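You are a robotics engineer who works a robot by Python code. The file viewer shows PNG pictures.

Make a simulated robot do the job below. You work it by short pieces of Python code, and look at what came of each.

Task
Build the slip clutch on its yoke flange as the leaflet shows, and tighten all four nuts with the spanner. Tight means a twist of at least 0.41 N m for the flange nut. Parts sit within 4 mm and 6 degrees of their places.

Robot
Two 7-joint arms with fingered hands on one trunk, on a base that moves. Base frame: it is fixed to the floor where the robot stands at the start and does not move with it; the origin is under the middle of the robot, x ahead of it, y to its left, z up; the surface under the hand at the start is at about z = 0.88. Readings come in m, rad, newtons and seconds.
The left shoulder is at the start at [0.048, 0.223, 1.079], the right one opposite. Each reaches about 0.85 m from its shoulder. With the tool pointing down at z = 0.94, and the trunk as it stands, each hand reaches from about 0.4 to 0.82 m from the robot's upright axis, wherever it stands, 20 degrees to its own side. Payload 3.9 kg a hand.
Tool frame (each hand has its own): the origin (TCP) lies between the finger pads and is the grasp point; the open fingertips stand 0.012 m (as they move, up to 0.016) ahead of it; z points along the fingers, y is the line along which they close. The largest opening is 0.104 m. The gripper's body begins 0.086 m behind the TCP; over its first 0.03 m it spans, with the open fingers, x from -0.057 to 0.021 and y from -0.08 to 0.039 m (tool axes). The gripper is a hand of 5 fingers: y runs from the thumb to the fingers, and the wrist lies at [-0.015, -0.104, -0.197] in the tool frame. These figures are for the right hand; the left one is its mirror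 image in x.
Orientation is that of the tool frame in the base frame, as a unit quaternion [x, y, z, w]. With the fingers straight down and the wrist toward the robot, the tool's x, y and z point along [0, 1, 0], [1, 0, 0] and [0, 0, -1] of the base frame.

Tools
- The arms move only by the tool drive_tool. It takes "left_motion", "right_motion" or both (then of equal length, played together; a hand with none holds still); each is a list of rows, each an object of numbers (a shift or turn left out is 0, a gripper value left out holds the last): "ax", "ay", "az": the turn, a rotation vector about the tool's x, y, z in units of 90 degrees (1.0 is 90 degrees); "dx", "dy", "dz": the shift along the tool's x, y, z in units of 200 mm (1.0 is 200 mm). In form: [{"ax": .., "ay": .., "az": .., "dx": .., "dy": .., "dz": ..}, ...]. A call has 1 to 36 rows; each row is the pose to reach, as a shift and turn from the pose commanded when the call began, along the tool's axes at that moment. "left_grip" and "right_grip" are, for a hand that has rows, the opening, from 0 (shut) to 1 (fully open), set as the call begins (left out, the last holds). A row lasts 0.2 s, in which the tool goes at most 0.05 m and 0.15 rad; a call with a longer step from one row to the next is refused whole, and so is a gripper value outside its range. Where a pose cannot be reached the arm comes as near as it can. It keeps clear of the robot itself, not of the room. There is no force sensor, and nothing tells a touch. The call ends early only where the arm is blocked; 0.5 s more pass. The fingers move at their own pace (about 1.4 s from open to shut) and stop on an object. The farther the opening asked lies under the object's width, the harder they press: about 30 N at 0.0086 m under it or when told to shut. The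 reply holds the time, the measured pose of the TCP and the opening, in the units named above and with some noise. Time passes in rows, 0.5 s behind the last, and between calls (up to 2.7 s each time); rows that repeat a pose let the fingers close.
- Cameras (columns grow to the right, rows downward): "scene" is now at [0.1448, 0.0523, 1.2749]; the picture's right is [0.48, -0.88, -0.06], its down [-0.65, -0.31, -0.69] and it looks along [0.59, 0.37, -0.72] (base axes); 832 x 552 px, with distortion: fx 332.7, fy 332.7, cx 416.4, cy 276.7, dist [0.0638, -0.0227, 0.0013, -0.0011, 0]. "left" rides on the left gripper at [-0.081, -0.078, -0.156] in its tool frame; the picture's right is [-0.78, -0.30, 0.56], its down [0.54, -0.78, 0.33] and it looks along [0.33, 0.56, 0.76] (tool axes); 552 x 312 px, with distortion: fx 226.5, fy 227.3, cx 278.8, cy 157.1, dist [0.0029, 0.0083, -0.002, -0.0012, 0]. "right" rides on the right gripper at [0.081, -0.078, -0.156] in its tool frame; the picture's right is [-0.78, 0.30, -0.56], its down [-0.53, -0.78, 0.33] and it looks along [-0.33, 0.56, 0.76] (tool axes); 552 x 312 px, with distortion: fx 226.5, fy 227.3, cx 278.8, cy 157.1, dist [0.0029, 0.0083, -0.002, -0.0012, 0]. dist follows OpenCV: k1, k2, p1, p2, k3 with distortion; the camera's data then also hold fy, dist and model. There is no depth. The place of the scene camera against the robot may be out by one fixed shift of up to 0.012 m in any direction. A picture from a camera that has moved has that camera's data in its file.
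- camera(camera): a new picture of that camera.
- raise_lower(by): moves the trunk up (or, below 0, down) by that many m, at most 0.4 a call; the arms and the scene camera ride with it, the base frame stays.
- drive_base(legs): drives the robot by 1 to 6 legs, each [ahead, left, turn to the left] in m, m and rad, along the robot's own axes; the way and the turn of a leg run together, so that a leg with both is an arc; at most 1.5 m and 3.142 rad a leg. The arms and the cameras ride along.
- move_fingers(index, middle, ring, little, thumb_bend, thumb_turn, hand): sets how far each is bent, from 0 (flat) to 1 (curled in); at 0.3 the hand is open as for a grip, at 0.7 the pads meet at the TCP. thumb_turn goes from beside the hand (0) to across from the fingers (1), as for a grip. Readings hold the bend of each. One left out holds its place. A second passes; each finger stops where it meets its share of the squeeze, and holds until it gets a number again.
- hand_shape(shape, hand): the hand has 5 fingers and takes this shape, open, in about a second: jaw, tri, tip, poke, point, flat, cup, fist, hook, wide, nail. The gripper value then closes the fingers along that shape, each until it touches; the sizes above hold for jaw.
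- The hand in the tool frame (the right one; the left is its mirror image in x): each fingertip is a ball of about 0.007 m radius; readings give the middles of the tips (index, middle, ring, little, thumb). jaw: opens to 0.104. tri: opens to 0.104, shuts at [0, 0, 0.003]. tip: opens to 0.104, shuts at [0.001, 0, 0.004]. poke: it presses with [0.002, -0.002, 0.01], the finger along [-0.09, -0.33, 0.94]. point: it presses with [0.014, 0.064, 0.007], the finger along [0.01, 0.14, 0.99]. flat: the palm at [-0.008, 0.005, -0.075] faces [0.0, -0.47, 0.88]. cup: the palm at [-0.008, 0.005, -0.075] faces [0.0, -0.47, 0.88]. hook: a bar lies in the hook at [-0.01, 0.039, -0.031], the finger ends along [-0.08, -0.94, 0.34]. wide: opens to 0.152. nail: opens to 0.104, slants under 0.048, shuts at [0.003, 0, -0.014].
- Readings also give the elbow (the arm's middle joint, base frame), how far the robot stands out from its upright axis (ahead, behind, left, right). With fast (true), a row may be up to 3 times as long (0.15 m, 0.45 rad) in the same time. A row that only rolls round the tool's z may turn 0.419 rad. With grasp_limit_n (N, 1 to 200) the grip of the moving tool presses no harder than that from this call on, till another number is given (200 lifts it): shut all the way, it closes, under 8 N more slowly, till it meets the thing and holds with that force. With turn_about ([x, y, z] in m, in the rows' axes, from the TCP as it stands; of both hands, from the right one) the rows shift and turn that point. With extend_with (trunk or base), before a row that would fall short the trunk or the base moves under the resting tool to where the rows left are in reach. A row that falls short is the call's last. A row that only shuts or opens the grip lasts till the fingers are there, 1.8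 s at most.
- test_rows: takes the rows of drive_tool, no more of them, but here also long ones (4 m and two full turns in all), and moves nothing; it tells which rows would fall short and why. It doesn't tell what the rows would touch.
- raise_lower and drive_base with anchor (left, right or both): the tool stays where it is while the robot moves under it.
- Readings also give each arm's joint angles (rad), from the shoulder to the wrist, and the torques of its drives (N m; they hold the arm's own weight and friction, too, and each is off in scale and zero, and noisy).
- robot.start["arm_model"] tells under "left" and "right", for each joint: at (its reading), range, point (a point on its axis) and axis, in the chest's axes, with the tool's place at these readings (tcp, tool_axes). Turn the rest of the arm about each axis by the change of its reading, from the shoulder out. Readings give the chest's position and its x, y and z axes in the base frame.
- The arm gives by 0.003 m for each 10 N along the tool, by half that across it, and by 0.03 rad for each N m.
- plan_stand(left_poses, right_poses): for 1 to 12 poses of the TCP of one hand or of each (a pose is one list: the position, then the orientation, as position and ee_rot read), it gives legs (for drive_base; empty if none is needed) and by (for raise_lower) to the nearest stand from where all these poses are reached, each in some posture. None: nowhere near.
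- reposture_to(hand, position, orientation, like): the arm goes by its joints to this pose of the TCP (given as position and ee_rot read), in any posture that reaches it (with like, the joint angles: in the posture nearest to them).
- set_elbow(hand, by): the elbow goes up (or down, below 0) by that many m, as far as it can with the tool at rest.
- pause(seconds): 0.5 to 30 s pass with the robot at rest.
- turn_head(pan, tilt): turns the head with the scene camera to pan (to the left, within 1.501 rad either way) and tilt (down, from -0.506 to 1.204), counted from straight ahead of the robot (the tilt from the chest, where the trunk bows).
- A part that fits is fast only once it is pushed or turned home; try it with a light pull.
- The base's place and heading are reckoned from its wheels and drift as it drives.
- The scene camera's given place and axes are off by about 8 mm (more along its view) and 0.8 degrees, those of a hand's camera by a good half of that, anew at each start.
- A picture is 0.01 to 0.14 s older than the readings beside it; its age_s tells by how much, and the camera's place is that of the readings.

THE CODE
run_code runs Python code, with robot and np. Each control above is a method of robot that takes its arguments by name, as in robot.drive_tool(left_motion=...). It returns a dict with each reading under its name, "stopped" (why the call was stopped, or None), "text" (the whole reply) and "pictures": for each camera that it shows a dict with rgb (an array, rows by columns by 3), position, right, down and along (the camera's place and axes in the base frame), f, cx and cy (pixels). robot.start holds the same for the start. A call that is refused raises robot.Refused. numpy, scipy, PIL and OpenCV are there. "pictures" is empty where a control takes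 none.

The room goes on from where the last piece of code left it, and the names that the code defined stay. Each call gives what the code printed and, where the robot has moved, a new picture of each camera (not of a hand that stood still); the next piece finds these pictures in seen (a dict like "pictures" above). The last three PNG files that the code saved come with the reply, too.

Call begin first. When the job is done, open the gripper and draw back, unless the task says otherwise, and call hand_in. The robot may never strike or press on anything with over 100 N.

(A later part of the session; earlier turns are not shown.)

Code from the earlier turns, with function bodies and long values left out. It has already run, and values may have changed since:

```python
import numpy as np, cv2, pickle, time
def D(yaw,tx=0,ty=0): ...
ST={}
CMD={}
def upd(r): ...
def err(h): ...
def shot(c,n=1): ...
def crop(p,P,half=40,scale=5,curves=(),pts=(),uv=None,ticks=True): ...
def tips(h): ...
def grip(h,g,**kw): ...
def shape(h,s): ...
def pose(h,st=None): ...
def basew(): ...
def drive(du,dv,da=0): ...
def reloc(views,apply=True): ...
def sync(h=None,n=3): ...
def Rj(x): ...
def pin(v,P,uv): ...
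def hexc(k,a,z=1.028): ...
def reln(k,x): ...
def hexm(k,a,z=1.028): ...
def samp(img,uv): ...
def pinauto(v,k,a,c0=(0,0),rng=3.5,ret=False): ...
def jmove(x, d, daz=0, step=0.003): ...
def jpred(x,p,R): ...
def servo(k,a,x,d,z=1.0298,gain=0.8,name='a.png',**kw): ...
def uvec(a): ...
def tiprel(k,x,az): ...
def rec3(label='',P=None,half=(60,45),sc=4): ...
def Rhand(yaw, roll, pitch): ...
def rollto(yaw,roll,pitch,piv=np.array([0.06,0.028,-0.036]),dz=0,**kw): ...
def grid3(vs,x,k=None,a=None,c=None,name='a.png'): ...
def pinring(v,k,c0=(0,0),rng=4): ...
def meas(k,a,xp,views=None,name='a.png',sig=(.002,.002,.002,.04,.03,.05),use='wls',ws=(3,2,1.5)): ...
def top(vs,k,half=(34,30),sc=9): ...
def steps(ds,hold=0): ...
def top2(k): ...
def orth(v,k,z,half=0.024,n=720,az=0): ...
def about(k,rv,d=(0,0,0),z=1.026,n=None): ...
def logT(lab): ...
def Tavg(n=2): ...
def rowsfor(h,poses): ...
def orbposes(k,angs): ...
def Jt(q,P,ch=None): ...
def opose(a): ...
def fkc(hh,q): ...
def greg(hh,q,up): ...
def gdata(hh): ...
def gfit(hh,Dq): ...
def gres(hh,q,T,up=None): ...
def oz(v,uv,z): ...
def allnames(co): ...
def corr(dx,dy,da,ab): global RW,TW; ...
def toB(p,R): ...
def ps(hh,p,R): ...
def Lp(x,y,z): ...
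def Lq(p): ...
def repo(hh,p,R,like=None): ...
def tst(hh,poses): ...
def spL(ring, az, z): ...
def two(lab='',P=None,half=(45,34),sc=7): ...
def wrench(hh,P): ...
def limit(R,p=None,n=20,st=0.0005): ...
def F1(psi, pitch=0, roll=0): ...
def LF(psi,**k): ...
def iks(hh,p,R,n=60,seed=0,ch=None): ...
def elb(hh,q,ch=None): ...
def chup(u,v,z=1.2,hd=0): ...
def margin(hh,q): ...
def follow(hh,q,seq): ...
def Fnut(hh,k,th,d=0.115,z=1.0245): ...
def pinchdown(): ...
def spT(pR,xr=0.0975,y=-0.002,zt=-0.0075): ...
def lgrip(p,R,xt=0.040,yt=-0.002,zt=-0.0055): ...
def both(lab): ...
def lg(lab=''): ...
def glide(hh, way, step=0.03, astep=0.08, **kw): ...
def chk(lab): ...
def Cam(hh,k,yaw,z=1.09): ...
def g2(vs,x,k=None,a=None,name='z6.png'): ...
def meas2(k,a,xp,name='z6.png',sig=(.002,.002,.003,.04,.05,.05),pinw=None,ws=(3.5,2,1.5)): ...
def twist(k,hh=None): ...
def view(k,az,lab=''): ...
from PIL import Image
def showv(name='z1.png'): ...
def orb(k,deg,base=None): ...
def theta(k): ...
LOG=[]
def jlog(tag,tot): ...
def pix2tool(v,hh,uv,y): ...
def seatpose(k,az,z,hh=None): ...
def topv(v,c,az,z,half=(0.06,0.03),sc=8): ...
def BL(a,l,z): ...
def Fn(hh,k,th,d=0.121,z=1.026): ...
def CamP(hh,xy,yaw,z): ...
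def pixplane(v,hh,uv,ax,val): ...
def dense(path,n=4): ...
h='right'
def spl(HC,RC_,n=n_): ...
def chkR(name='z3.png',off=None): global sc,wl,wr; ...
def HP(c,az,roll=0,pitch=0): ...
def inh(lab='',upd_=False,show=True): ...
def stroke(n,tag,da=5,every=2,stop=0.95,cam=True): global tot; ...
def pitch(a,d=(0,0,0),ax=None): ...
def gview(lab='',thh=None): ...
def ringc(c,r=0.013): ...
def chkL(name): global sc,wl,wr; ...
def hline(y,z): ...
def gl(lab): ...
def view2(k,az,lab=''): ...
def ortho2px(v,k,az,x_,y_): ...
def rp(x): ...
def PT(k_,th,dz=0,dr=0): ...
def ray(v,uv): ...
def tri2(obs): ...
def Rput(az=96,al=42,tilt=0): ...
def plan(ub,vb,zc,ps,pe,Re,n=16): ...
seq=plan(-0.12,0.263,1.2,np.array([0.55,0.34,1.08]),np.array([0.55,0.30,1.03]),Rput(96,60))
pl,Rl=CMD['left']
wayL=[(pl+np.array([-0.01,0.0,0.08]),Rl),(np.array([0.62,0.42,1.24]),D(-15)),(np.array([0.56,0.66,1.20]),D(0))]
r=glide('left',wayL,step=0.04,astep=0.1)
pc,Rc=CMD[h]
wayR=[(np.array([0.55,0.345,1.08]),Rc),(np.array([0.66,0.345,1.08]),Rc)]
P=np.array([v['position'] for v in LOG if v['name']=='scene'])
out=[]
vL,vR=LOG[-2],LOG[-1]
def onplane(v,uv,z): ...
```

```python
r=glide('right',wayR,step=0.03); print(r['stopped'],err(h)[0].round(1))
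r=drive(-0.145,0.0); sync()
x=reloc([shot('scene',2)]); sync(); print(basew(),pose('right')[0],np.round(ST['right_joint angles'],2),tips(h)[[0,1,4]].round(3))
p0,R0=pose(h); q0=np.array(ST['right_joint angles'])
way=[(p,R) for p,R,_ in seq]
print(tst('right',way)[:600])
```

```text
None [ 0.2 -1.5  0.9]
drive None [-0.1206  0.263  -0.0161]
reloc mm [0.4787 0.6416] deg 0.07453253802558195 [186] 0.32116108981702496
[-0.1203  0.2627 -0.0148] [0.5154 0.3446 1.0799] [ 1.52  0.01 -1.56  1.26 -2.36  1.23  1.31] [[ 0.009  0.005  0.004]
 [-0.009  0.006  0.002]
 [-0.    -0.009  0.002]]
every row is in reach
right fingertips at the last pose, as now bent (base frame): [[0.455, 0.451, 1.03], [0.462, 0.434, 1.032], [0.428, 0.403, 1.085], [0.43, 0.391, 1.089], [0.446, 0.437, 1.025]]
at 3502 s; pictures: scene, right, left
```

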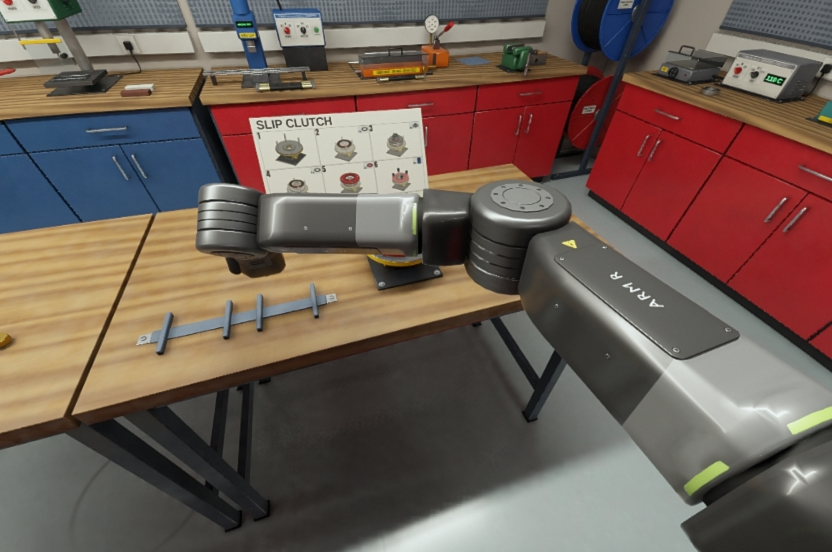

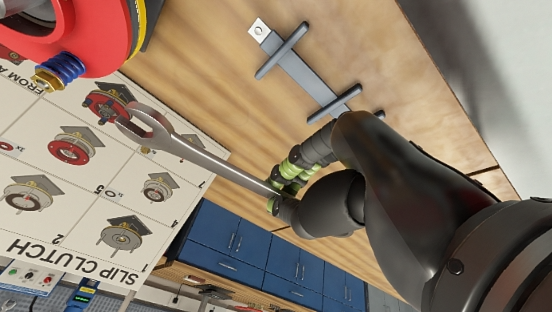

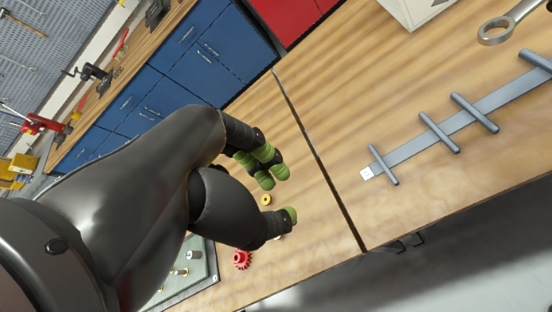

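```python
way=[(p+np.array([0,0.02,0.012]),R) for p,R,_ in seq[:15]]
r=glide('right',way,step=0.03,astep=0.125); print(r['stopped'],err(h),np.round(ST['right_joint angles'],2),tips(h)[[0,1,4]].round(3))
wr=shot('right',1); wl=shot('left',1); sc=shot('scene',1)
Image.fromarray(np.concatenate([wl['rgb'],wr['rgb']],0)).resize((1104,1248)).save('z1.png')
```

```text
None (array([2.1366, 0.2063, 1.75  ]), array([ 0.054 , -0.2981,  0.1277])) [ 0.84  0.06 -0.88  1.34 -0.44 -0.64  0.87] [[ 0.009  0.004  0.004]
 [-0.01   0.006  0.003]
 [-0.    -0.009  0.002]]
at 3511 s; pictures: scene, right, z1.png
```

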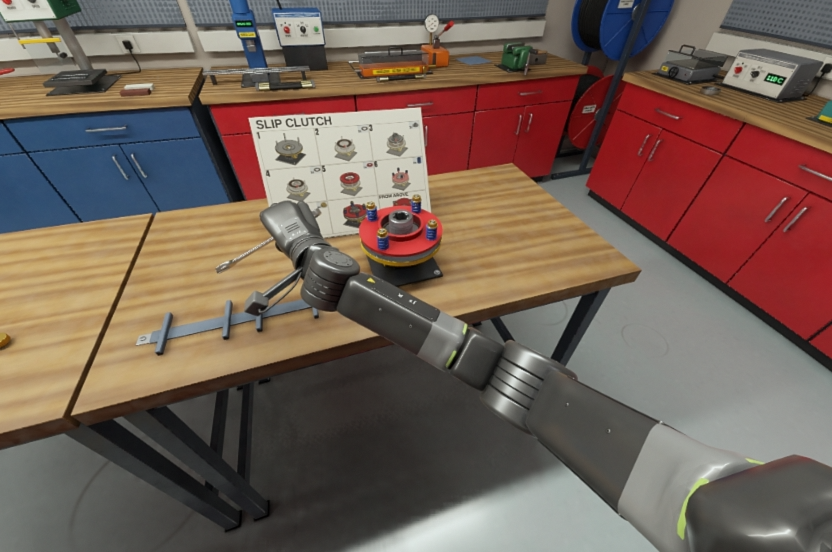

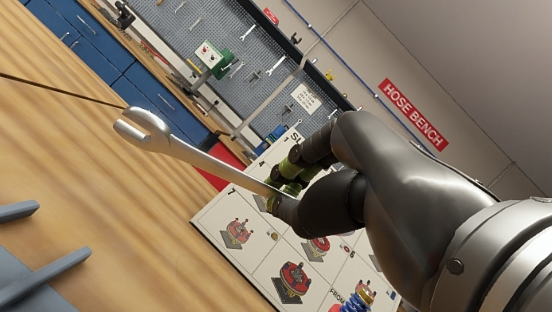

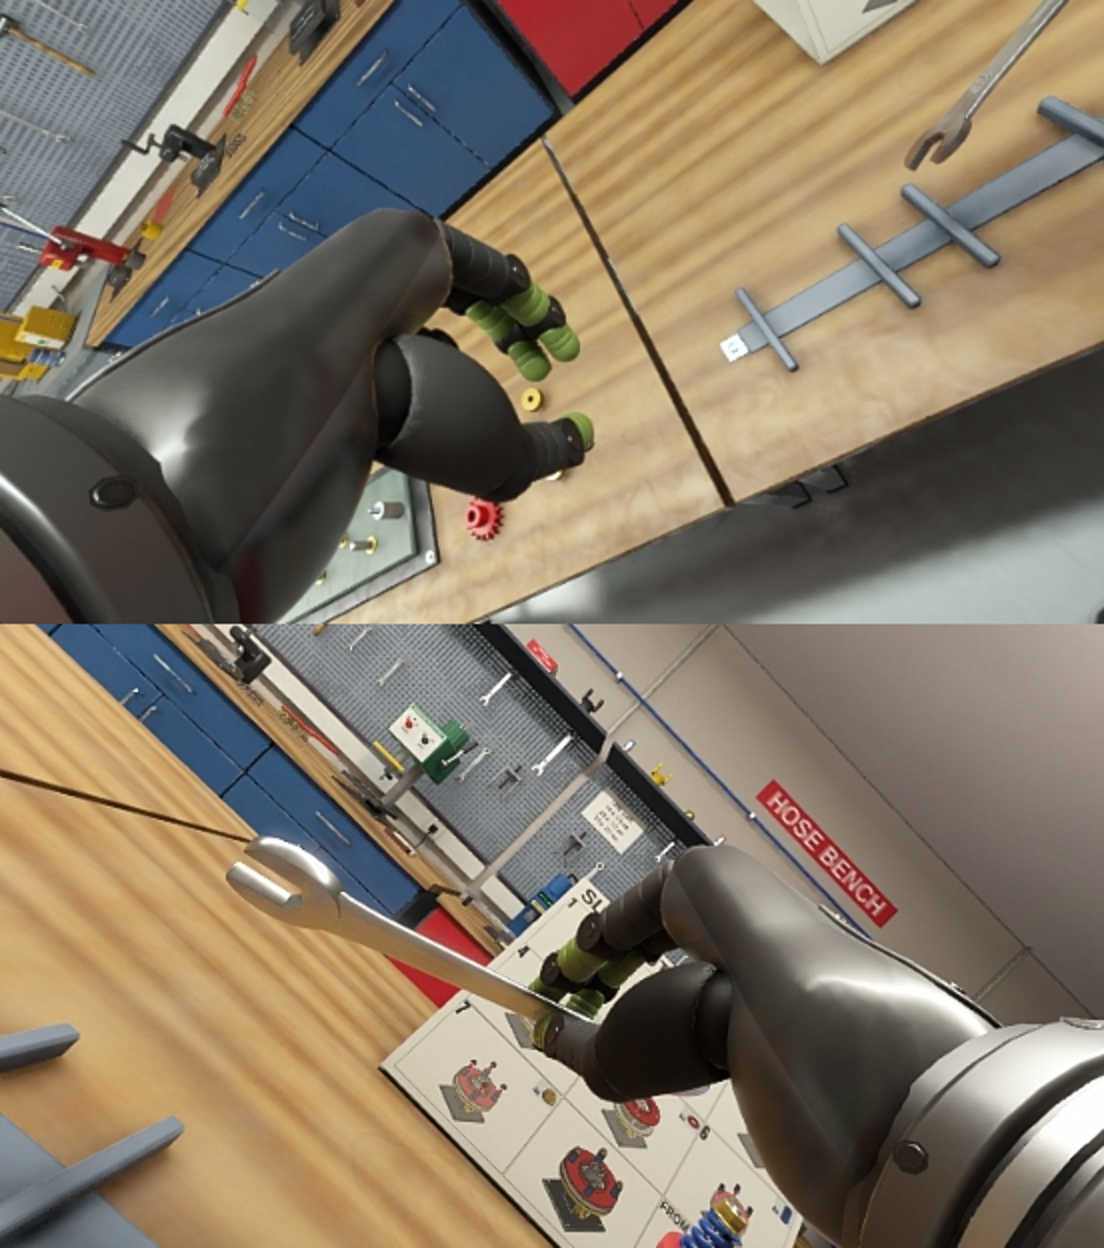

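```python
p,R=pose(h)
tf=tri2([(wr,(114,122.5)),(wl,(909/2,166/2))]); tn=tri2([(wr,(124.5,110)),(wl,(936/2,162/2))])
print('tips tool',((tf-p)@R*1e3).round(1),((tn-p)@R*1e3).round(1))
for x_ in (0.125,0.128): print(x_,(pixplane(wr,h,(119.3,116),0,x_)*1e3).round(1))
print((pixplane(wr,h,(146,127),0,0.11)*1e3).round(1),(pixplane(wr,h,(262,188),0,0.012)*1e3).round(1))
Image.fromarray(np.concatenate([np.array(crop(sc,None,(75,50),6,uv=(275,235))),np.array(crop(wl,None,(75,50),6,uv=(480,50))),np.array(crop(wr,None,(110,70),4,uv=(200,155)))[:600,:880].copy() if 0 else np.zeros((2,900,3),np.uint8)],0)).save('z1.png')
Rp=Rput(96,42,0)
way=[(np.array([0.50,0.33,1.02]),Rp),(np.array([0.448,0.30,0.96]),Rp),(np.array([0.448,0.22,0.945]),Rp),(np.array([0.448,0.01,0.94]),Rp),(np.array([0.455,0.01,0.90]),Rp)]
print(tst(h,way)[:500]); F=follow(h,np.array(ST['right_joint angles']),[(a,b,chup(-0.12,0.263,1.24)) for a,b in dense([(p,R)]+way,2)]); print([f[0] for f in F],F[-1][2].round(2))
```

```text
tips tool [129.2 -10.9  12.6] [125.2  -9.7  -8.6]
0.125 [125.  -16.5 -11.1]
0.128 [128.  -11.8  -0.4]
[110.  -14.7 -13.1] [12.   3.7 12. ]
every row is in reach
right fingertips at the last pose, as now bent (base frame): [[0.441, 0.146, 0.901], [0.449, 0.128, 0.903], [0.401, 0.093, 0.941], [0.402, 0.08, 0.944], [0.435, 0.134, 0.893]]
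[0.46, 0.4, 0.34, 0.4, 0.46, 0.56, 0.66, 0.68, 0.7, 0.77, 0.83] [ 0.2   0.62 -0.47  1.68 -0.72 -0.34  1.37]
at 3511 s; pictures: scene, z1.png
```

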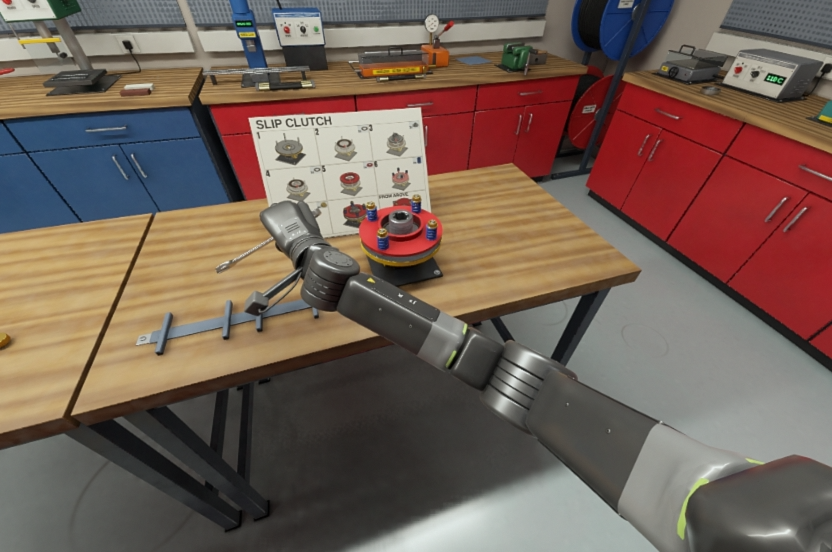

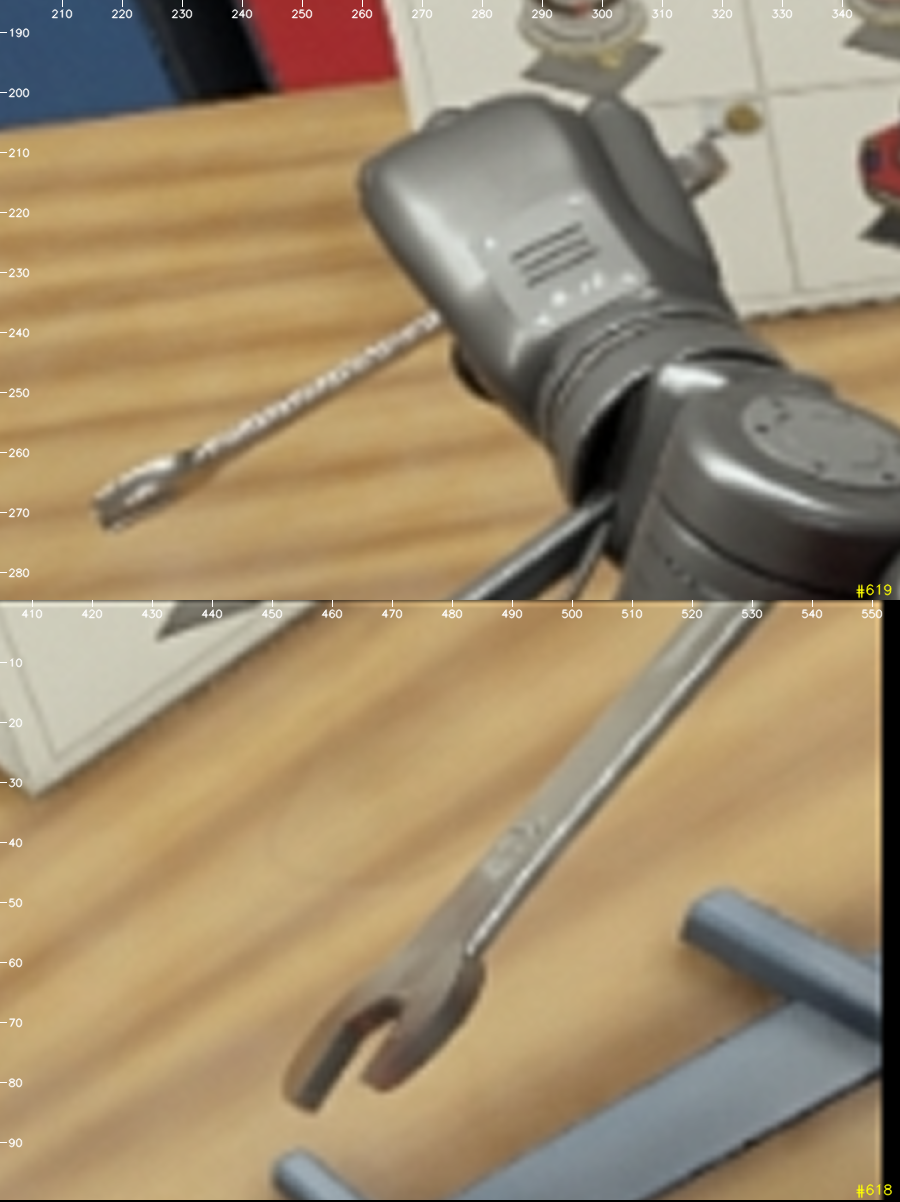

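```python
Rp=Rput(96,42,4.4)
way=[(np.array([0.50,0.33,1.02]),Rp),(np.array([0.450,0.30,0.96]),Rp),(np.array([0.448,0.22,0.945]),Rp),(np.array([0.448,0.06,0.94]),Rp),(np.array([0.452,0.01,0.925]),Rp)]
r=glide('right',way,step=0.035,astep=0.1); print(r['stopped'],err(h),np.round(ST['right_joint angles'],2),tips(h)[[0,1,4]].round(3))
x=reloc([shot('scene',2)],apply=False)
wr=shot('right',1); sc=shot('scene',1)
Image.fromarray(np.array(crop(sc,np.array([0.45,0.03,0.9]),(100,66),5))).save('z1.png')
```

```text
None (array([0.4082, 0.4476, 1.1   ]), array([-0.032 ,  0.19  ,  0.1441])) [ 0.25  0.7  -0.54  1.72 -0.61 -0.39  1.43] [[ 0.009  0.004  0.004]
 [-0.008  0.007  0.003]
 [-0.    -0.009  0.002]]
reloc mm [-0.3531  0.0678] deg -0.0026663203423710714 [243] 0.20235041480427185
at 3517 s; pictures: scene, right, z1.png
```

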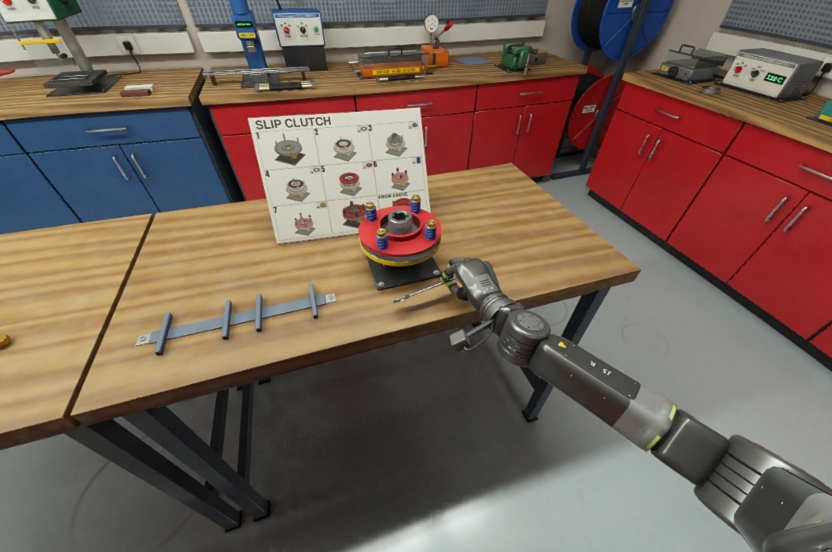

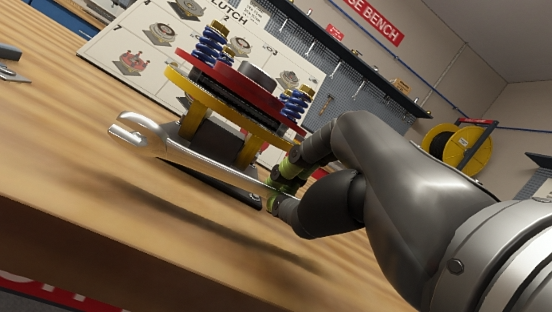

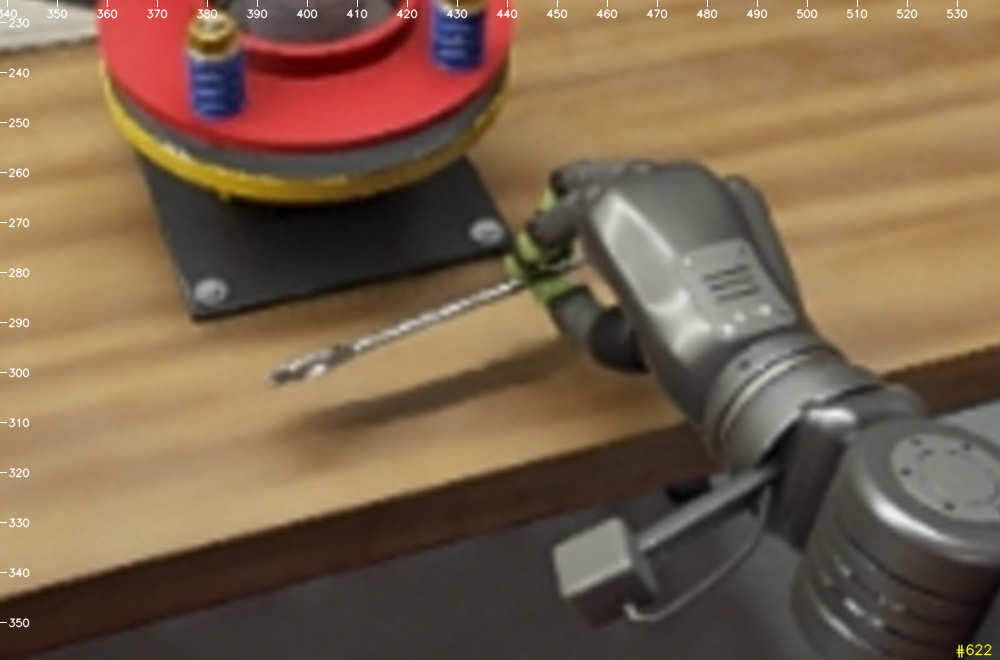

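```python
print(tri2([(wr,(113,123)),(sc,(393,301))]).round(4))
pc,Rc=CMD[h]
glide(h,[(np.array([0.456,0.008,0.908]),Rput(96,42,5.5))],step=0.008)
wr=shot('right',1); sc=shot('scene',1); print(pose(h)[0].round(4),twist('NL').round(2),tips(h)[[0,1,4]].round(3))
Image.fromarray(np.concatenate([np.array(crop(sc,np.array([0.45,0.03,0.9]),(100,50),5)),np.array(crop(wr,None,(125,70),4,uv=(215,180)))],0)).save('z1.png')
```

```text
[0.4313 0.1381 0.924 ]
[0.455  0.0095 0.9078] [-0.02  0.36  1.41  0.02  0.02] [[ 0.009  0.004  0.004]
 [-0.008  0.007  0.003]
 [-0.    -0.009  0.002]]
at 3518 s; pictures: scene, right, z1.png
```

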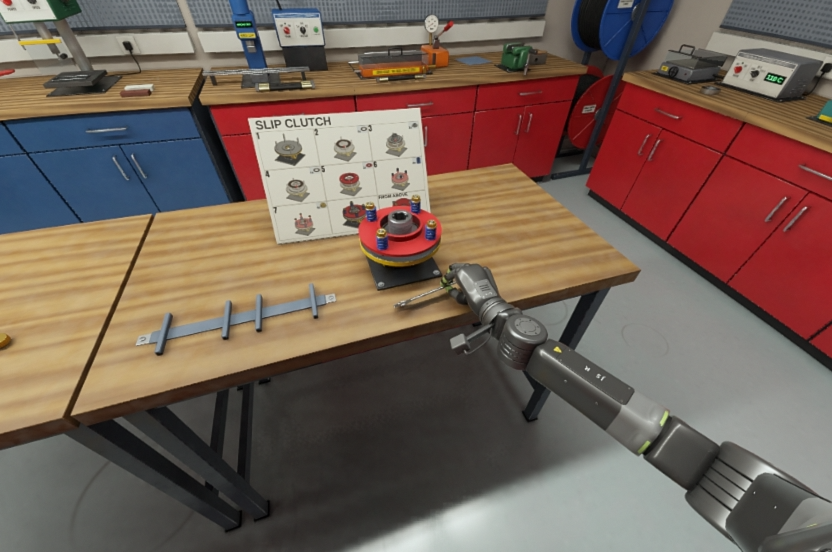

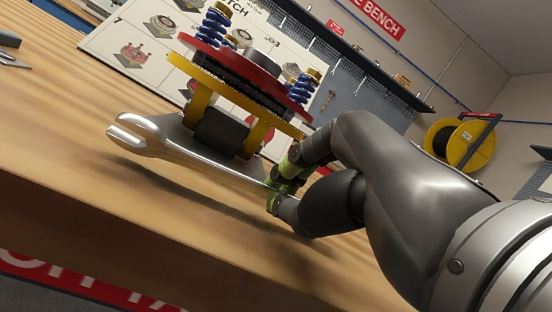

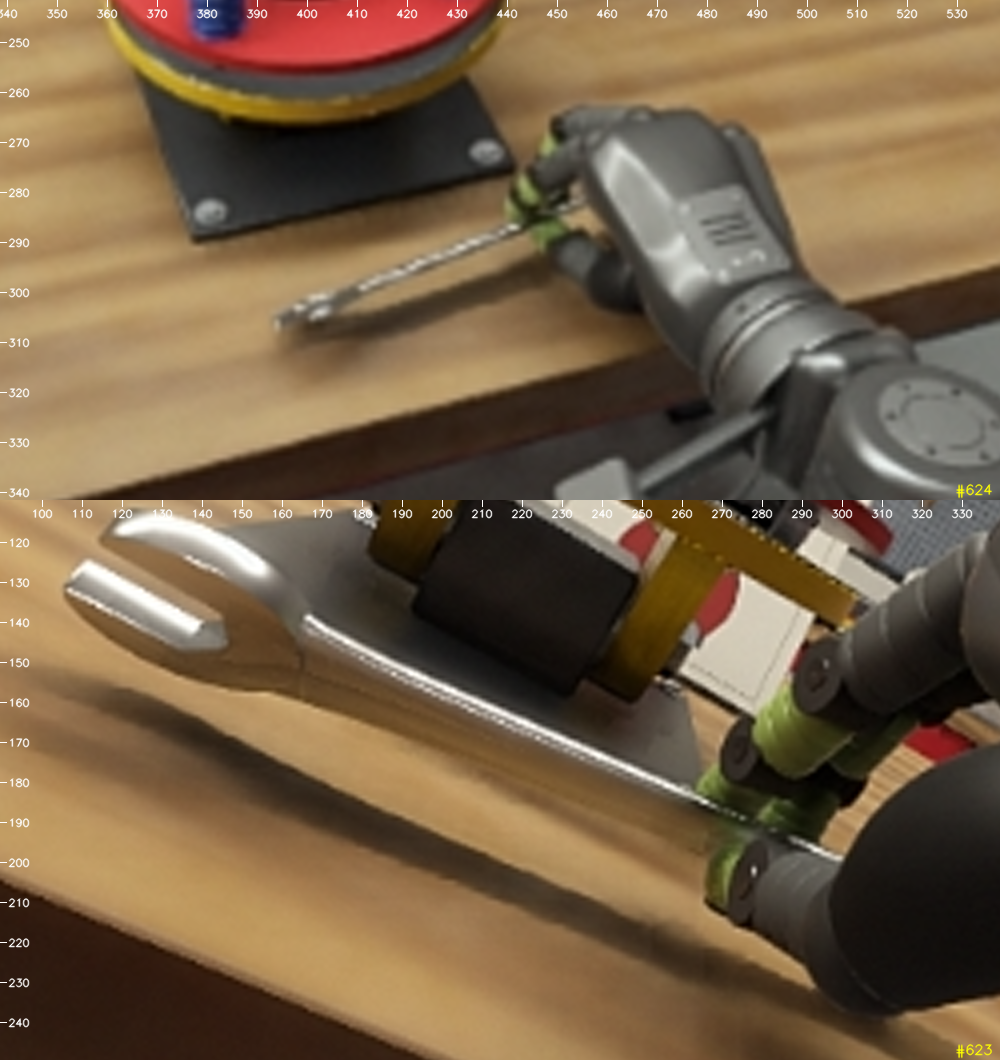

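```python
def lookput():
    global wr,sc
    wr=shot('right',1); sc=shot('scene',1); print(pose(h)[0].round(4),twist('NL').round(2),tips(h)[[0,1,4]].round(3))
    Image.fromarray(np.concatenate([np.array(crop(sc,np.array([0.45,0.03,0.9]),(100,50),5)),np.array(crop(wr,None,(125,70),4,uv=(215,180)))],0)).save('z1.png')
steps([np.array([0.004,0,-0.009])]); lookput()
```

```text
[0.4599 0.0081 0.9005] [-0.8   0.07  0.59 -0.06 -0.18] [[ 0.009  0.004  0.004]
 [-0.008  0.007  0.003]
 [-0.    -0.009  0.002]]
at 3520 s; pictures: scene, right, z1.png
```

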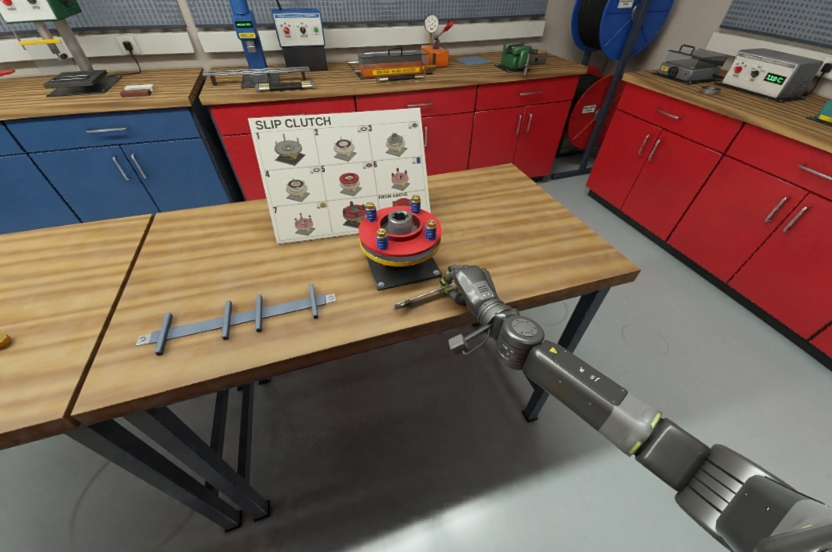

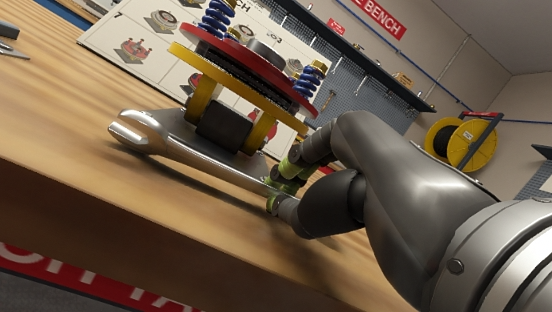

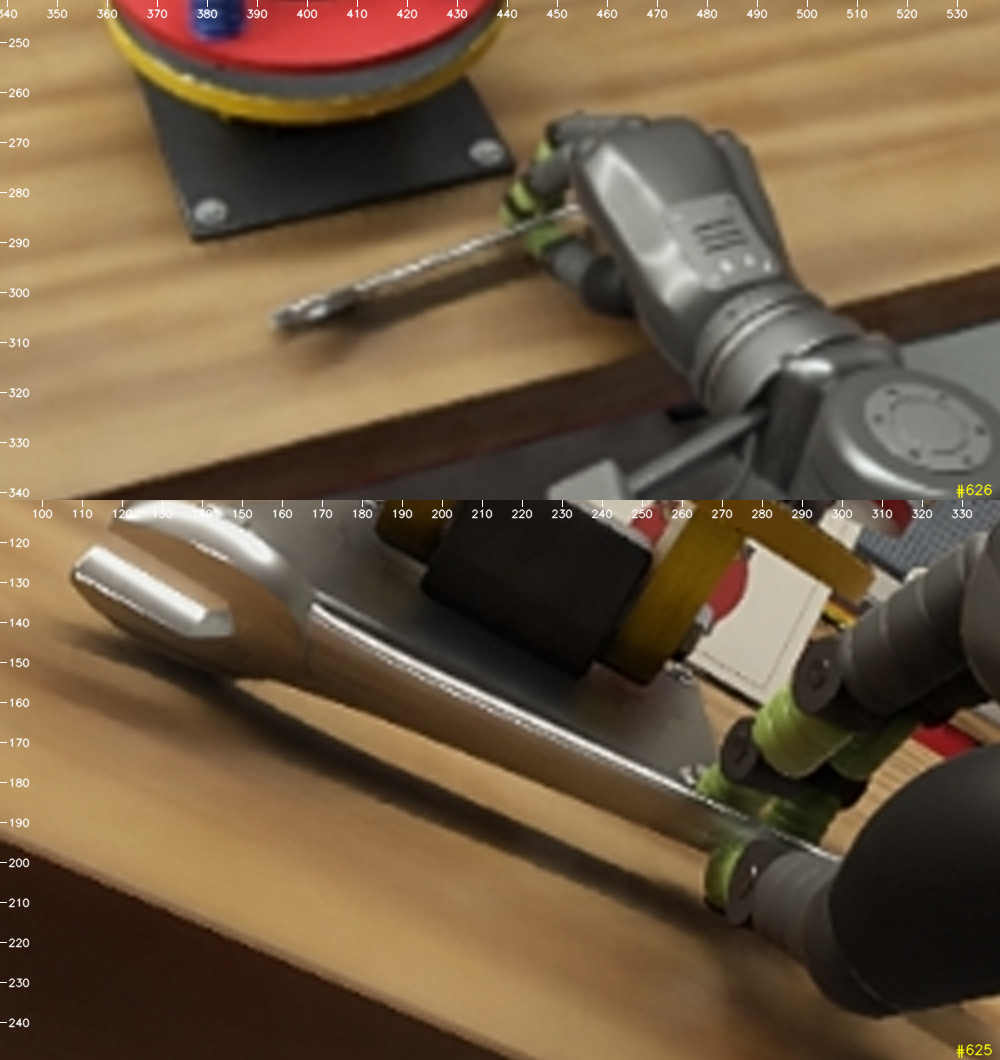

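```python
print(ST['right_bend'])
steps([np.array([0.0,0,-0.0015])])
r=upd(robot.move_fingers(index=0.5,middle=0.5,hand='right')); print(r['stopped'],ST['right_bend']); lookput()
```

```text
[0.7, 0.7, 1.0, 1.0, 0.69, 1.0]
None [0.51, 0.5, 1.0, 1.0, 0.7, 1.0]
[0.4609 0.0083 0.8987] [-0.14 -0.12 -0.31  0.04  0.02] [[ 0.006  0.032  0.004]
 [-0.01   0.033  0.004]
 [ 0.001 -0.008  0.004]]
at 3521 s; pictures: scene, right, z1.png
```

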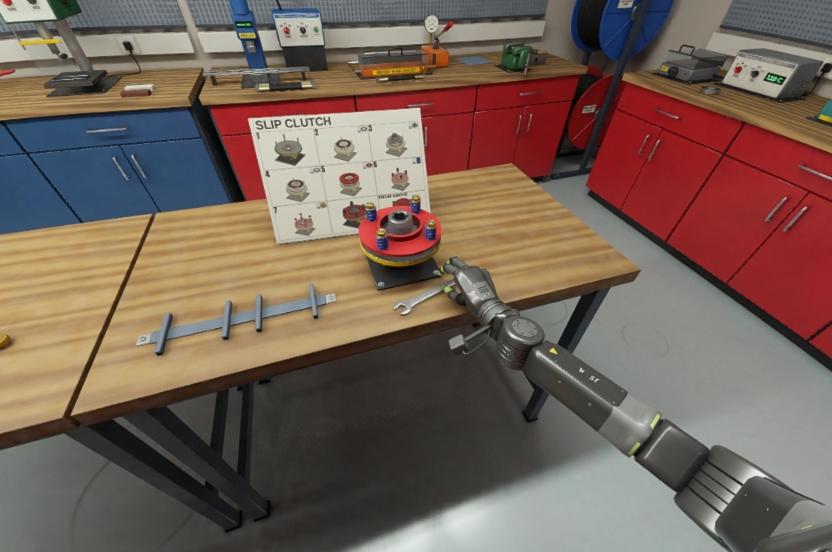

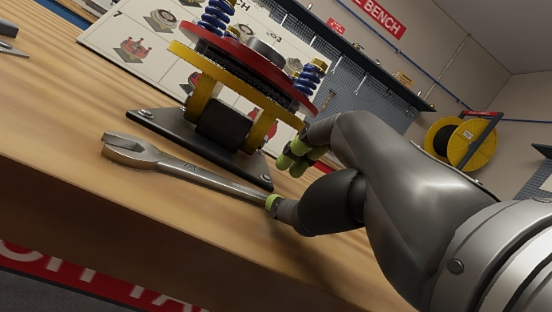

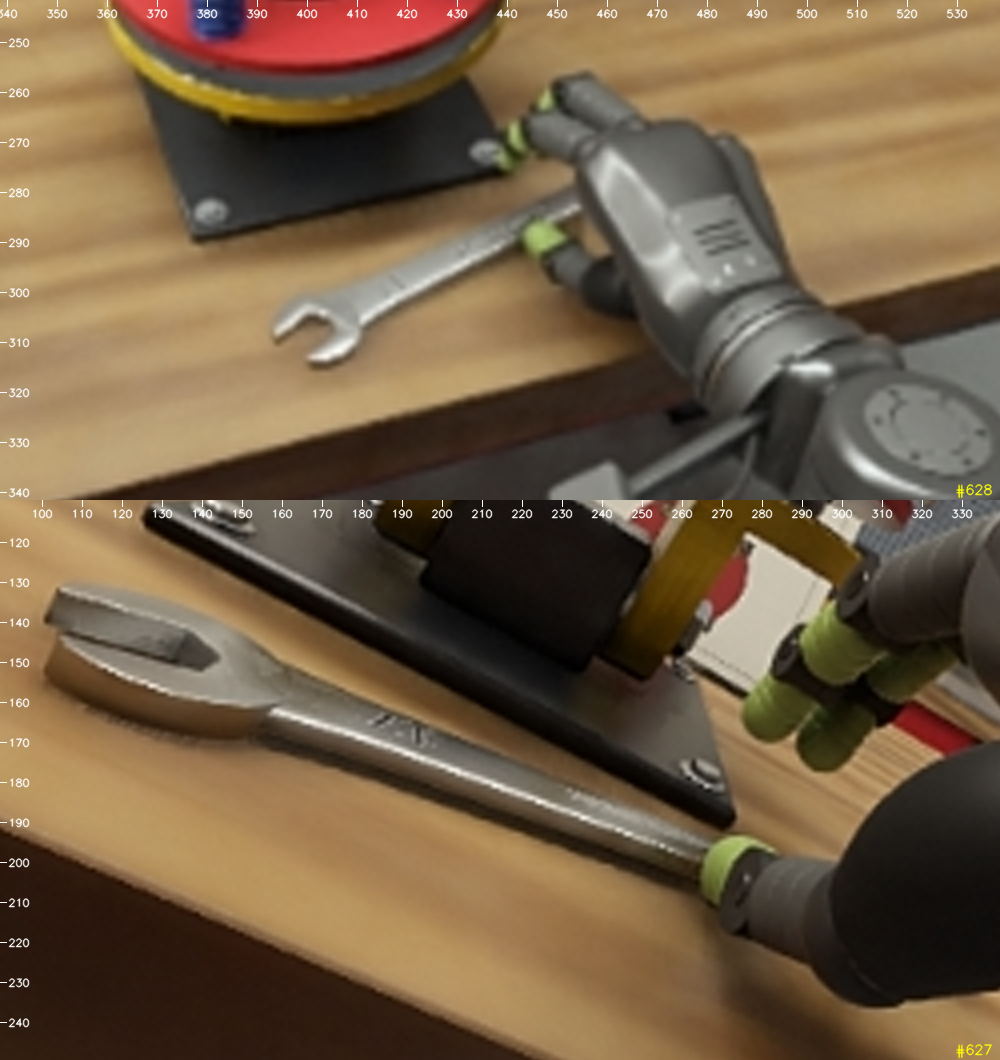

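```python
pc,Rc=CMD[h]
way=[(pc+np.array([-0.015,0,0.004]),Rc),(pc+np.array([-0.04,-0.005,0.04]),Rc),(np.array([0.40,-0.20,1.05]),Rput(90,65,0))]
print(tst(h,way)[:200])
r=glide(h,way,step=0.025,astep=0.08); print(r['stopped'])
sc=shot('scene',2)
s0=robot.start['pictures']['scene']
Image.fromarray(np.array(crop(sc,np.array([0.47,0.03,0.9]),(100,66),5))).save('z1.png')
Image.fromarray(s0['rgb']).save('z2.png')
```

```text
every row is in reach
right fingertips at the last pose, as now bent (base frame): [[0.471, -0.068, 1.06], [0.477, -0.083, 1.061], [0.42, -0.114, 1.108], [0.42, -0.126, 1.112], [0.437, -0.083, 1.044]]
None
at 3526 s; pictures: scene, right, z1.png, z2.png
```

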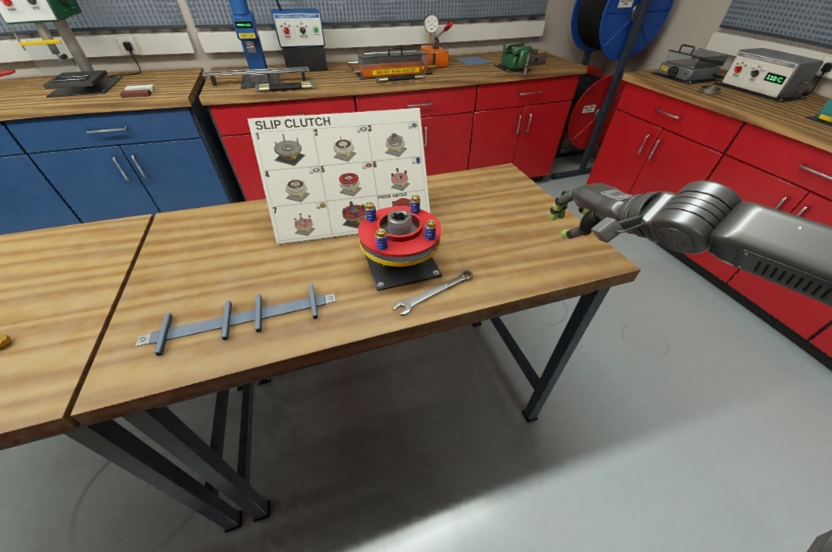

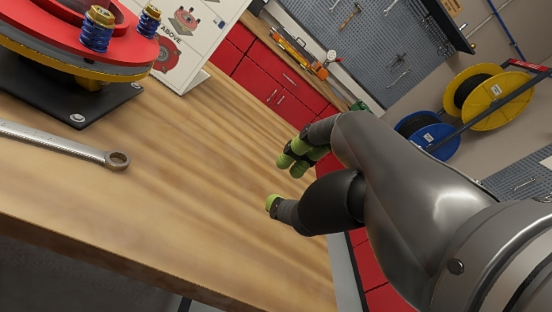

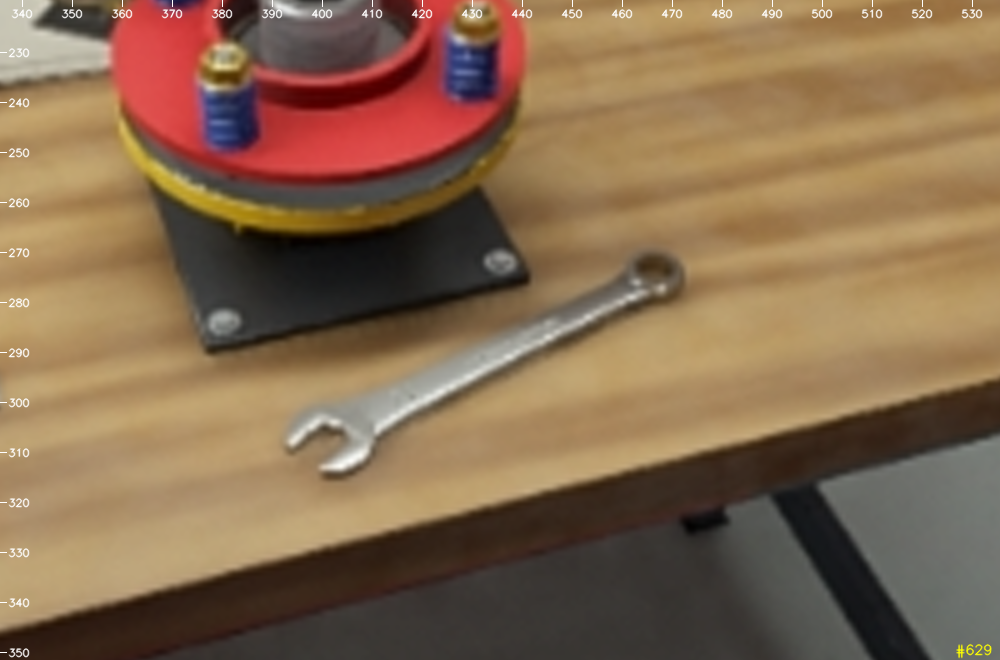

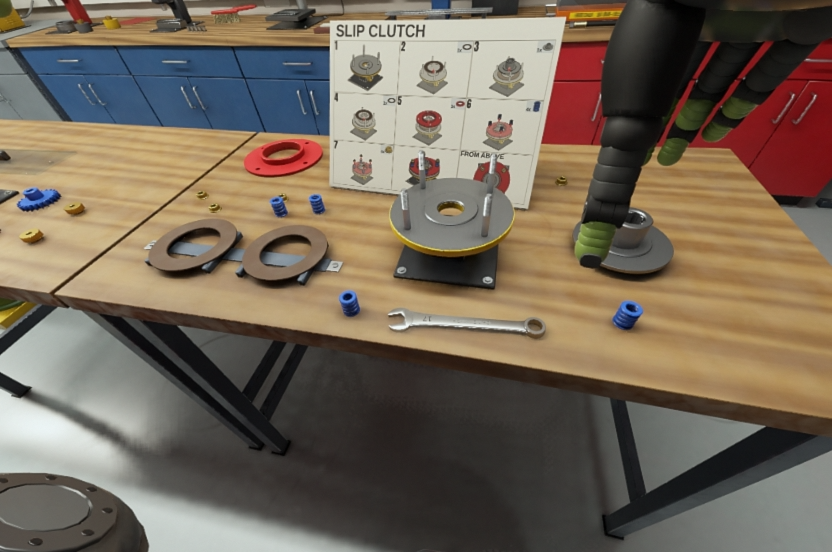

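```python
a=onplane(sc,(401,307.5),0.888); b=onplane(sc,(466.5,273.5),0.888)
print(a,b,np.linalg.norm(a-b),np.degrees(np.arctan2(*(a-b)[1::-1])),'offsets',a[:2]-[0.430,0.125],b[:2]-[0.4495,-0.058])
shape('right','jaw'); shape('left','jaw'); grip('right',1.0); grip('left',1.0)
wr=shot('right',2)
Image.fromarray(np.array(crop(wr,None,(120,90),4,uv=(120,90)))).save('z1.png')
sc=shot('scene',3); Image.fromarray(np.array(crop(sc,np.array([0.591,0.079,0.97]),(60,50),8))).save('z2.png')
print(ST['left_width'],ST['right_width'])
```

```text
[0.442 0.117 0.888] [ 0.498 -0.062  0.888] 0.1875553251710012 107.37224848409241 offsets [ 0.012 -0.008] [ 0.0485 -0.004 ]
0.0984 0.0978
at 3531 s; pictures: scene, right, left, z1.png, z2.png
```

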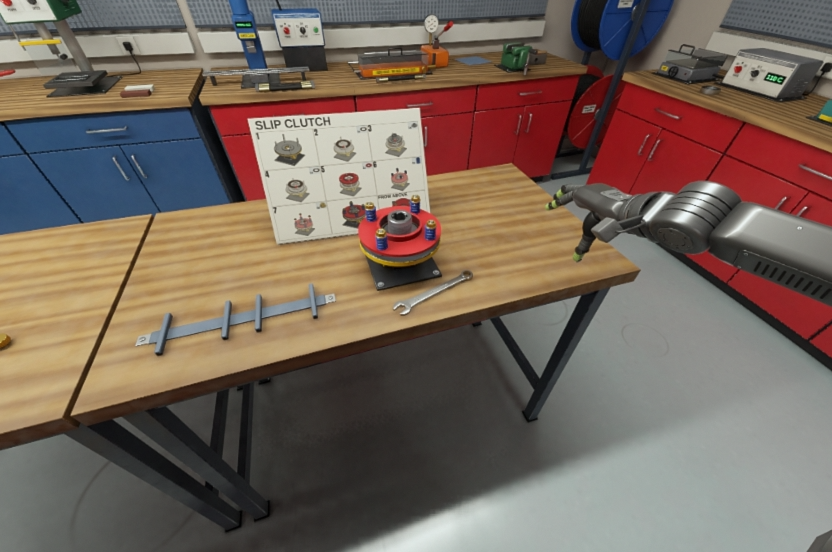

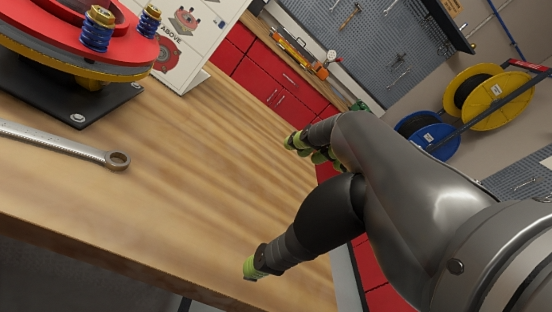

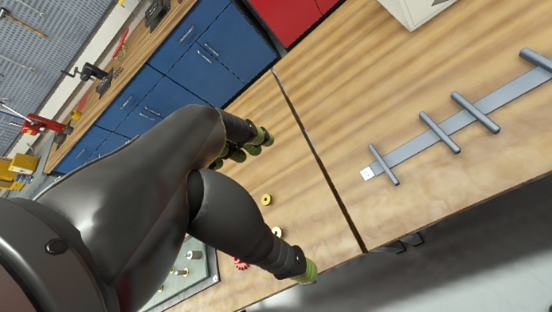

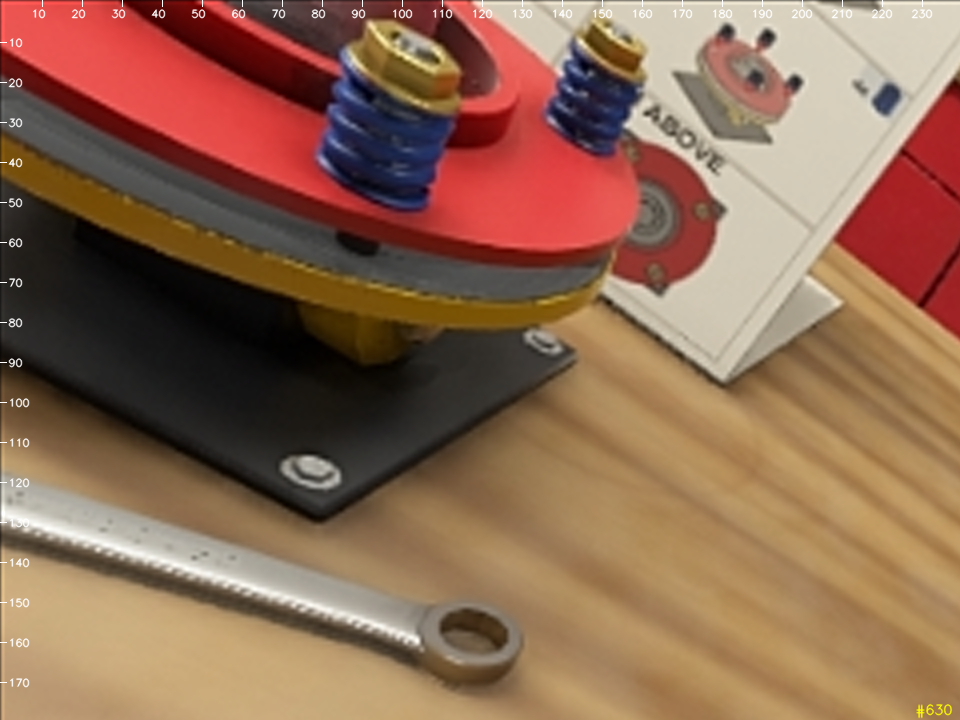

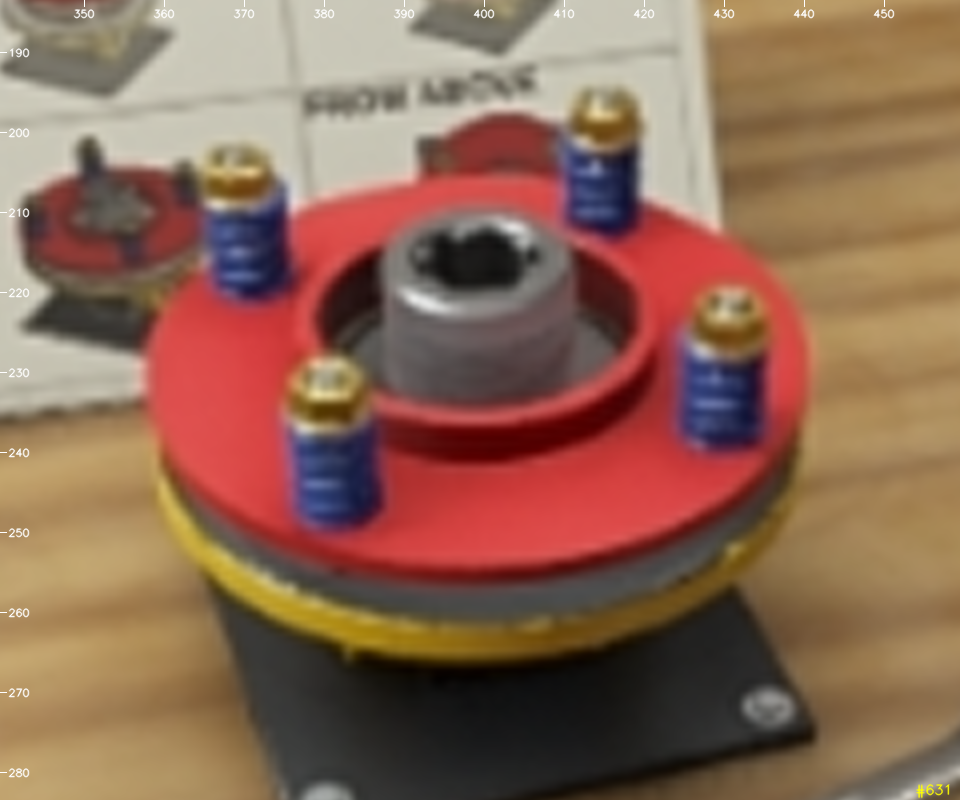

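```python
ring=tri2([(wr,(117,157.5)),(sc,(466.5,273.5))]); print(ring.round(4),onplane(wr,(117,157.5),0.889))
rv=(ring[1]); ru=ring[0]
ph=np.array([ru+0.034-0.059,rv+0.011,0.95])
way=[(np.array([0.45,-0.14,1.03]),D(0)),(ph,D(0))]
print(tst(h,way+[(np.r_[ph[:2],0.8945],D(0)),(np.r_[0.415,ph[1],0.8945],D(0))])[:200])
r=glide(h,way,step=0.03,astep=0.1); print(r['stopped'])
glide(h,[(np.r_[ph[:2],0.905],D(0))],step=0.012)
wr=shot('right',1); sc=shot('scene',1); p,R=pose(h); print((p+tips(h)@R.T).round(4))
Image.fromarray(np.array(crop(wr,np.array([ru,rv,0.885]),(90,60),5))).save('z1.png')
```

```text
[ 0.4877 -0.0561  0.9002] [ 0.499 -0.053  0.889]
every row is in reach
right fingertips at the last pose, as now bent (base frame): [[0.468, 0.092, 0.891], [0.476, 0.077, 0.891], [0.48, 0.061, 0.895], [0.479, 0.046, 0.912], [0.358, 0.055, 0.893]]
None
[[ 0.5182 -0.0382  0.9017]
 [ 0.5216 -0.055   0.9015]
 [ 0.5225 -0.0716  0.9054]
 [ 0.5164 -0.0863  0.923 ]
 [ 0.4031 -0.0454  0.9038]]
at 3539 s; pictures: scene, right, z1.png
```

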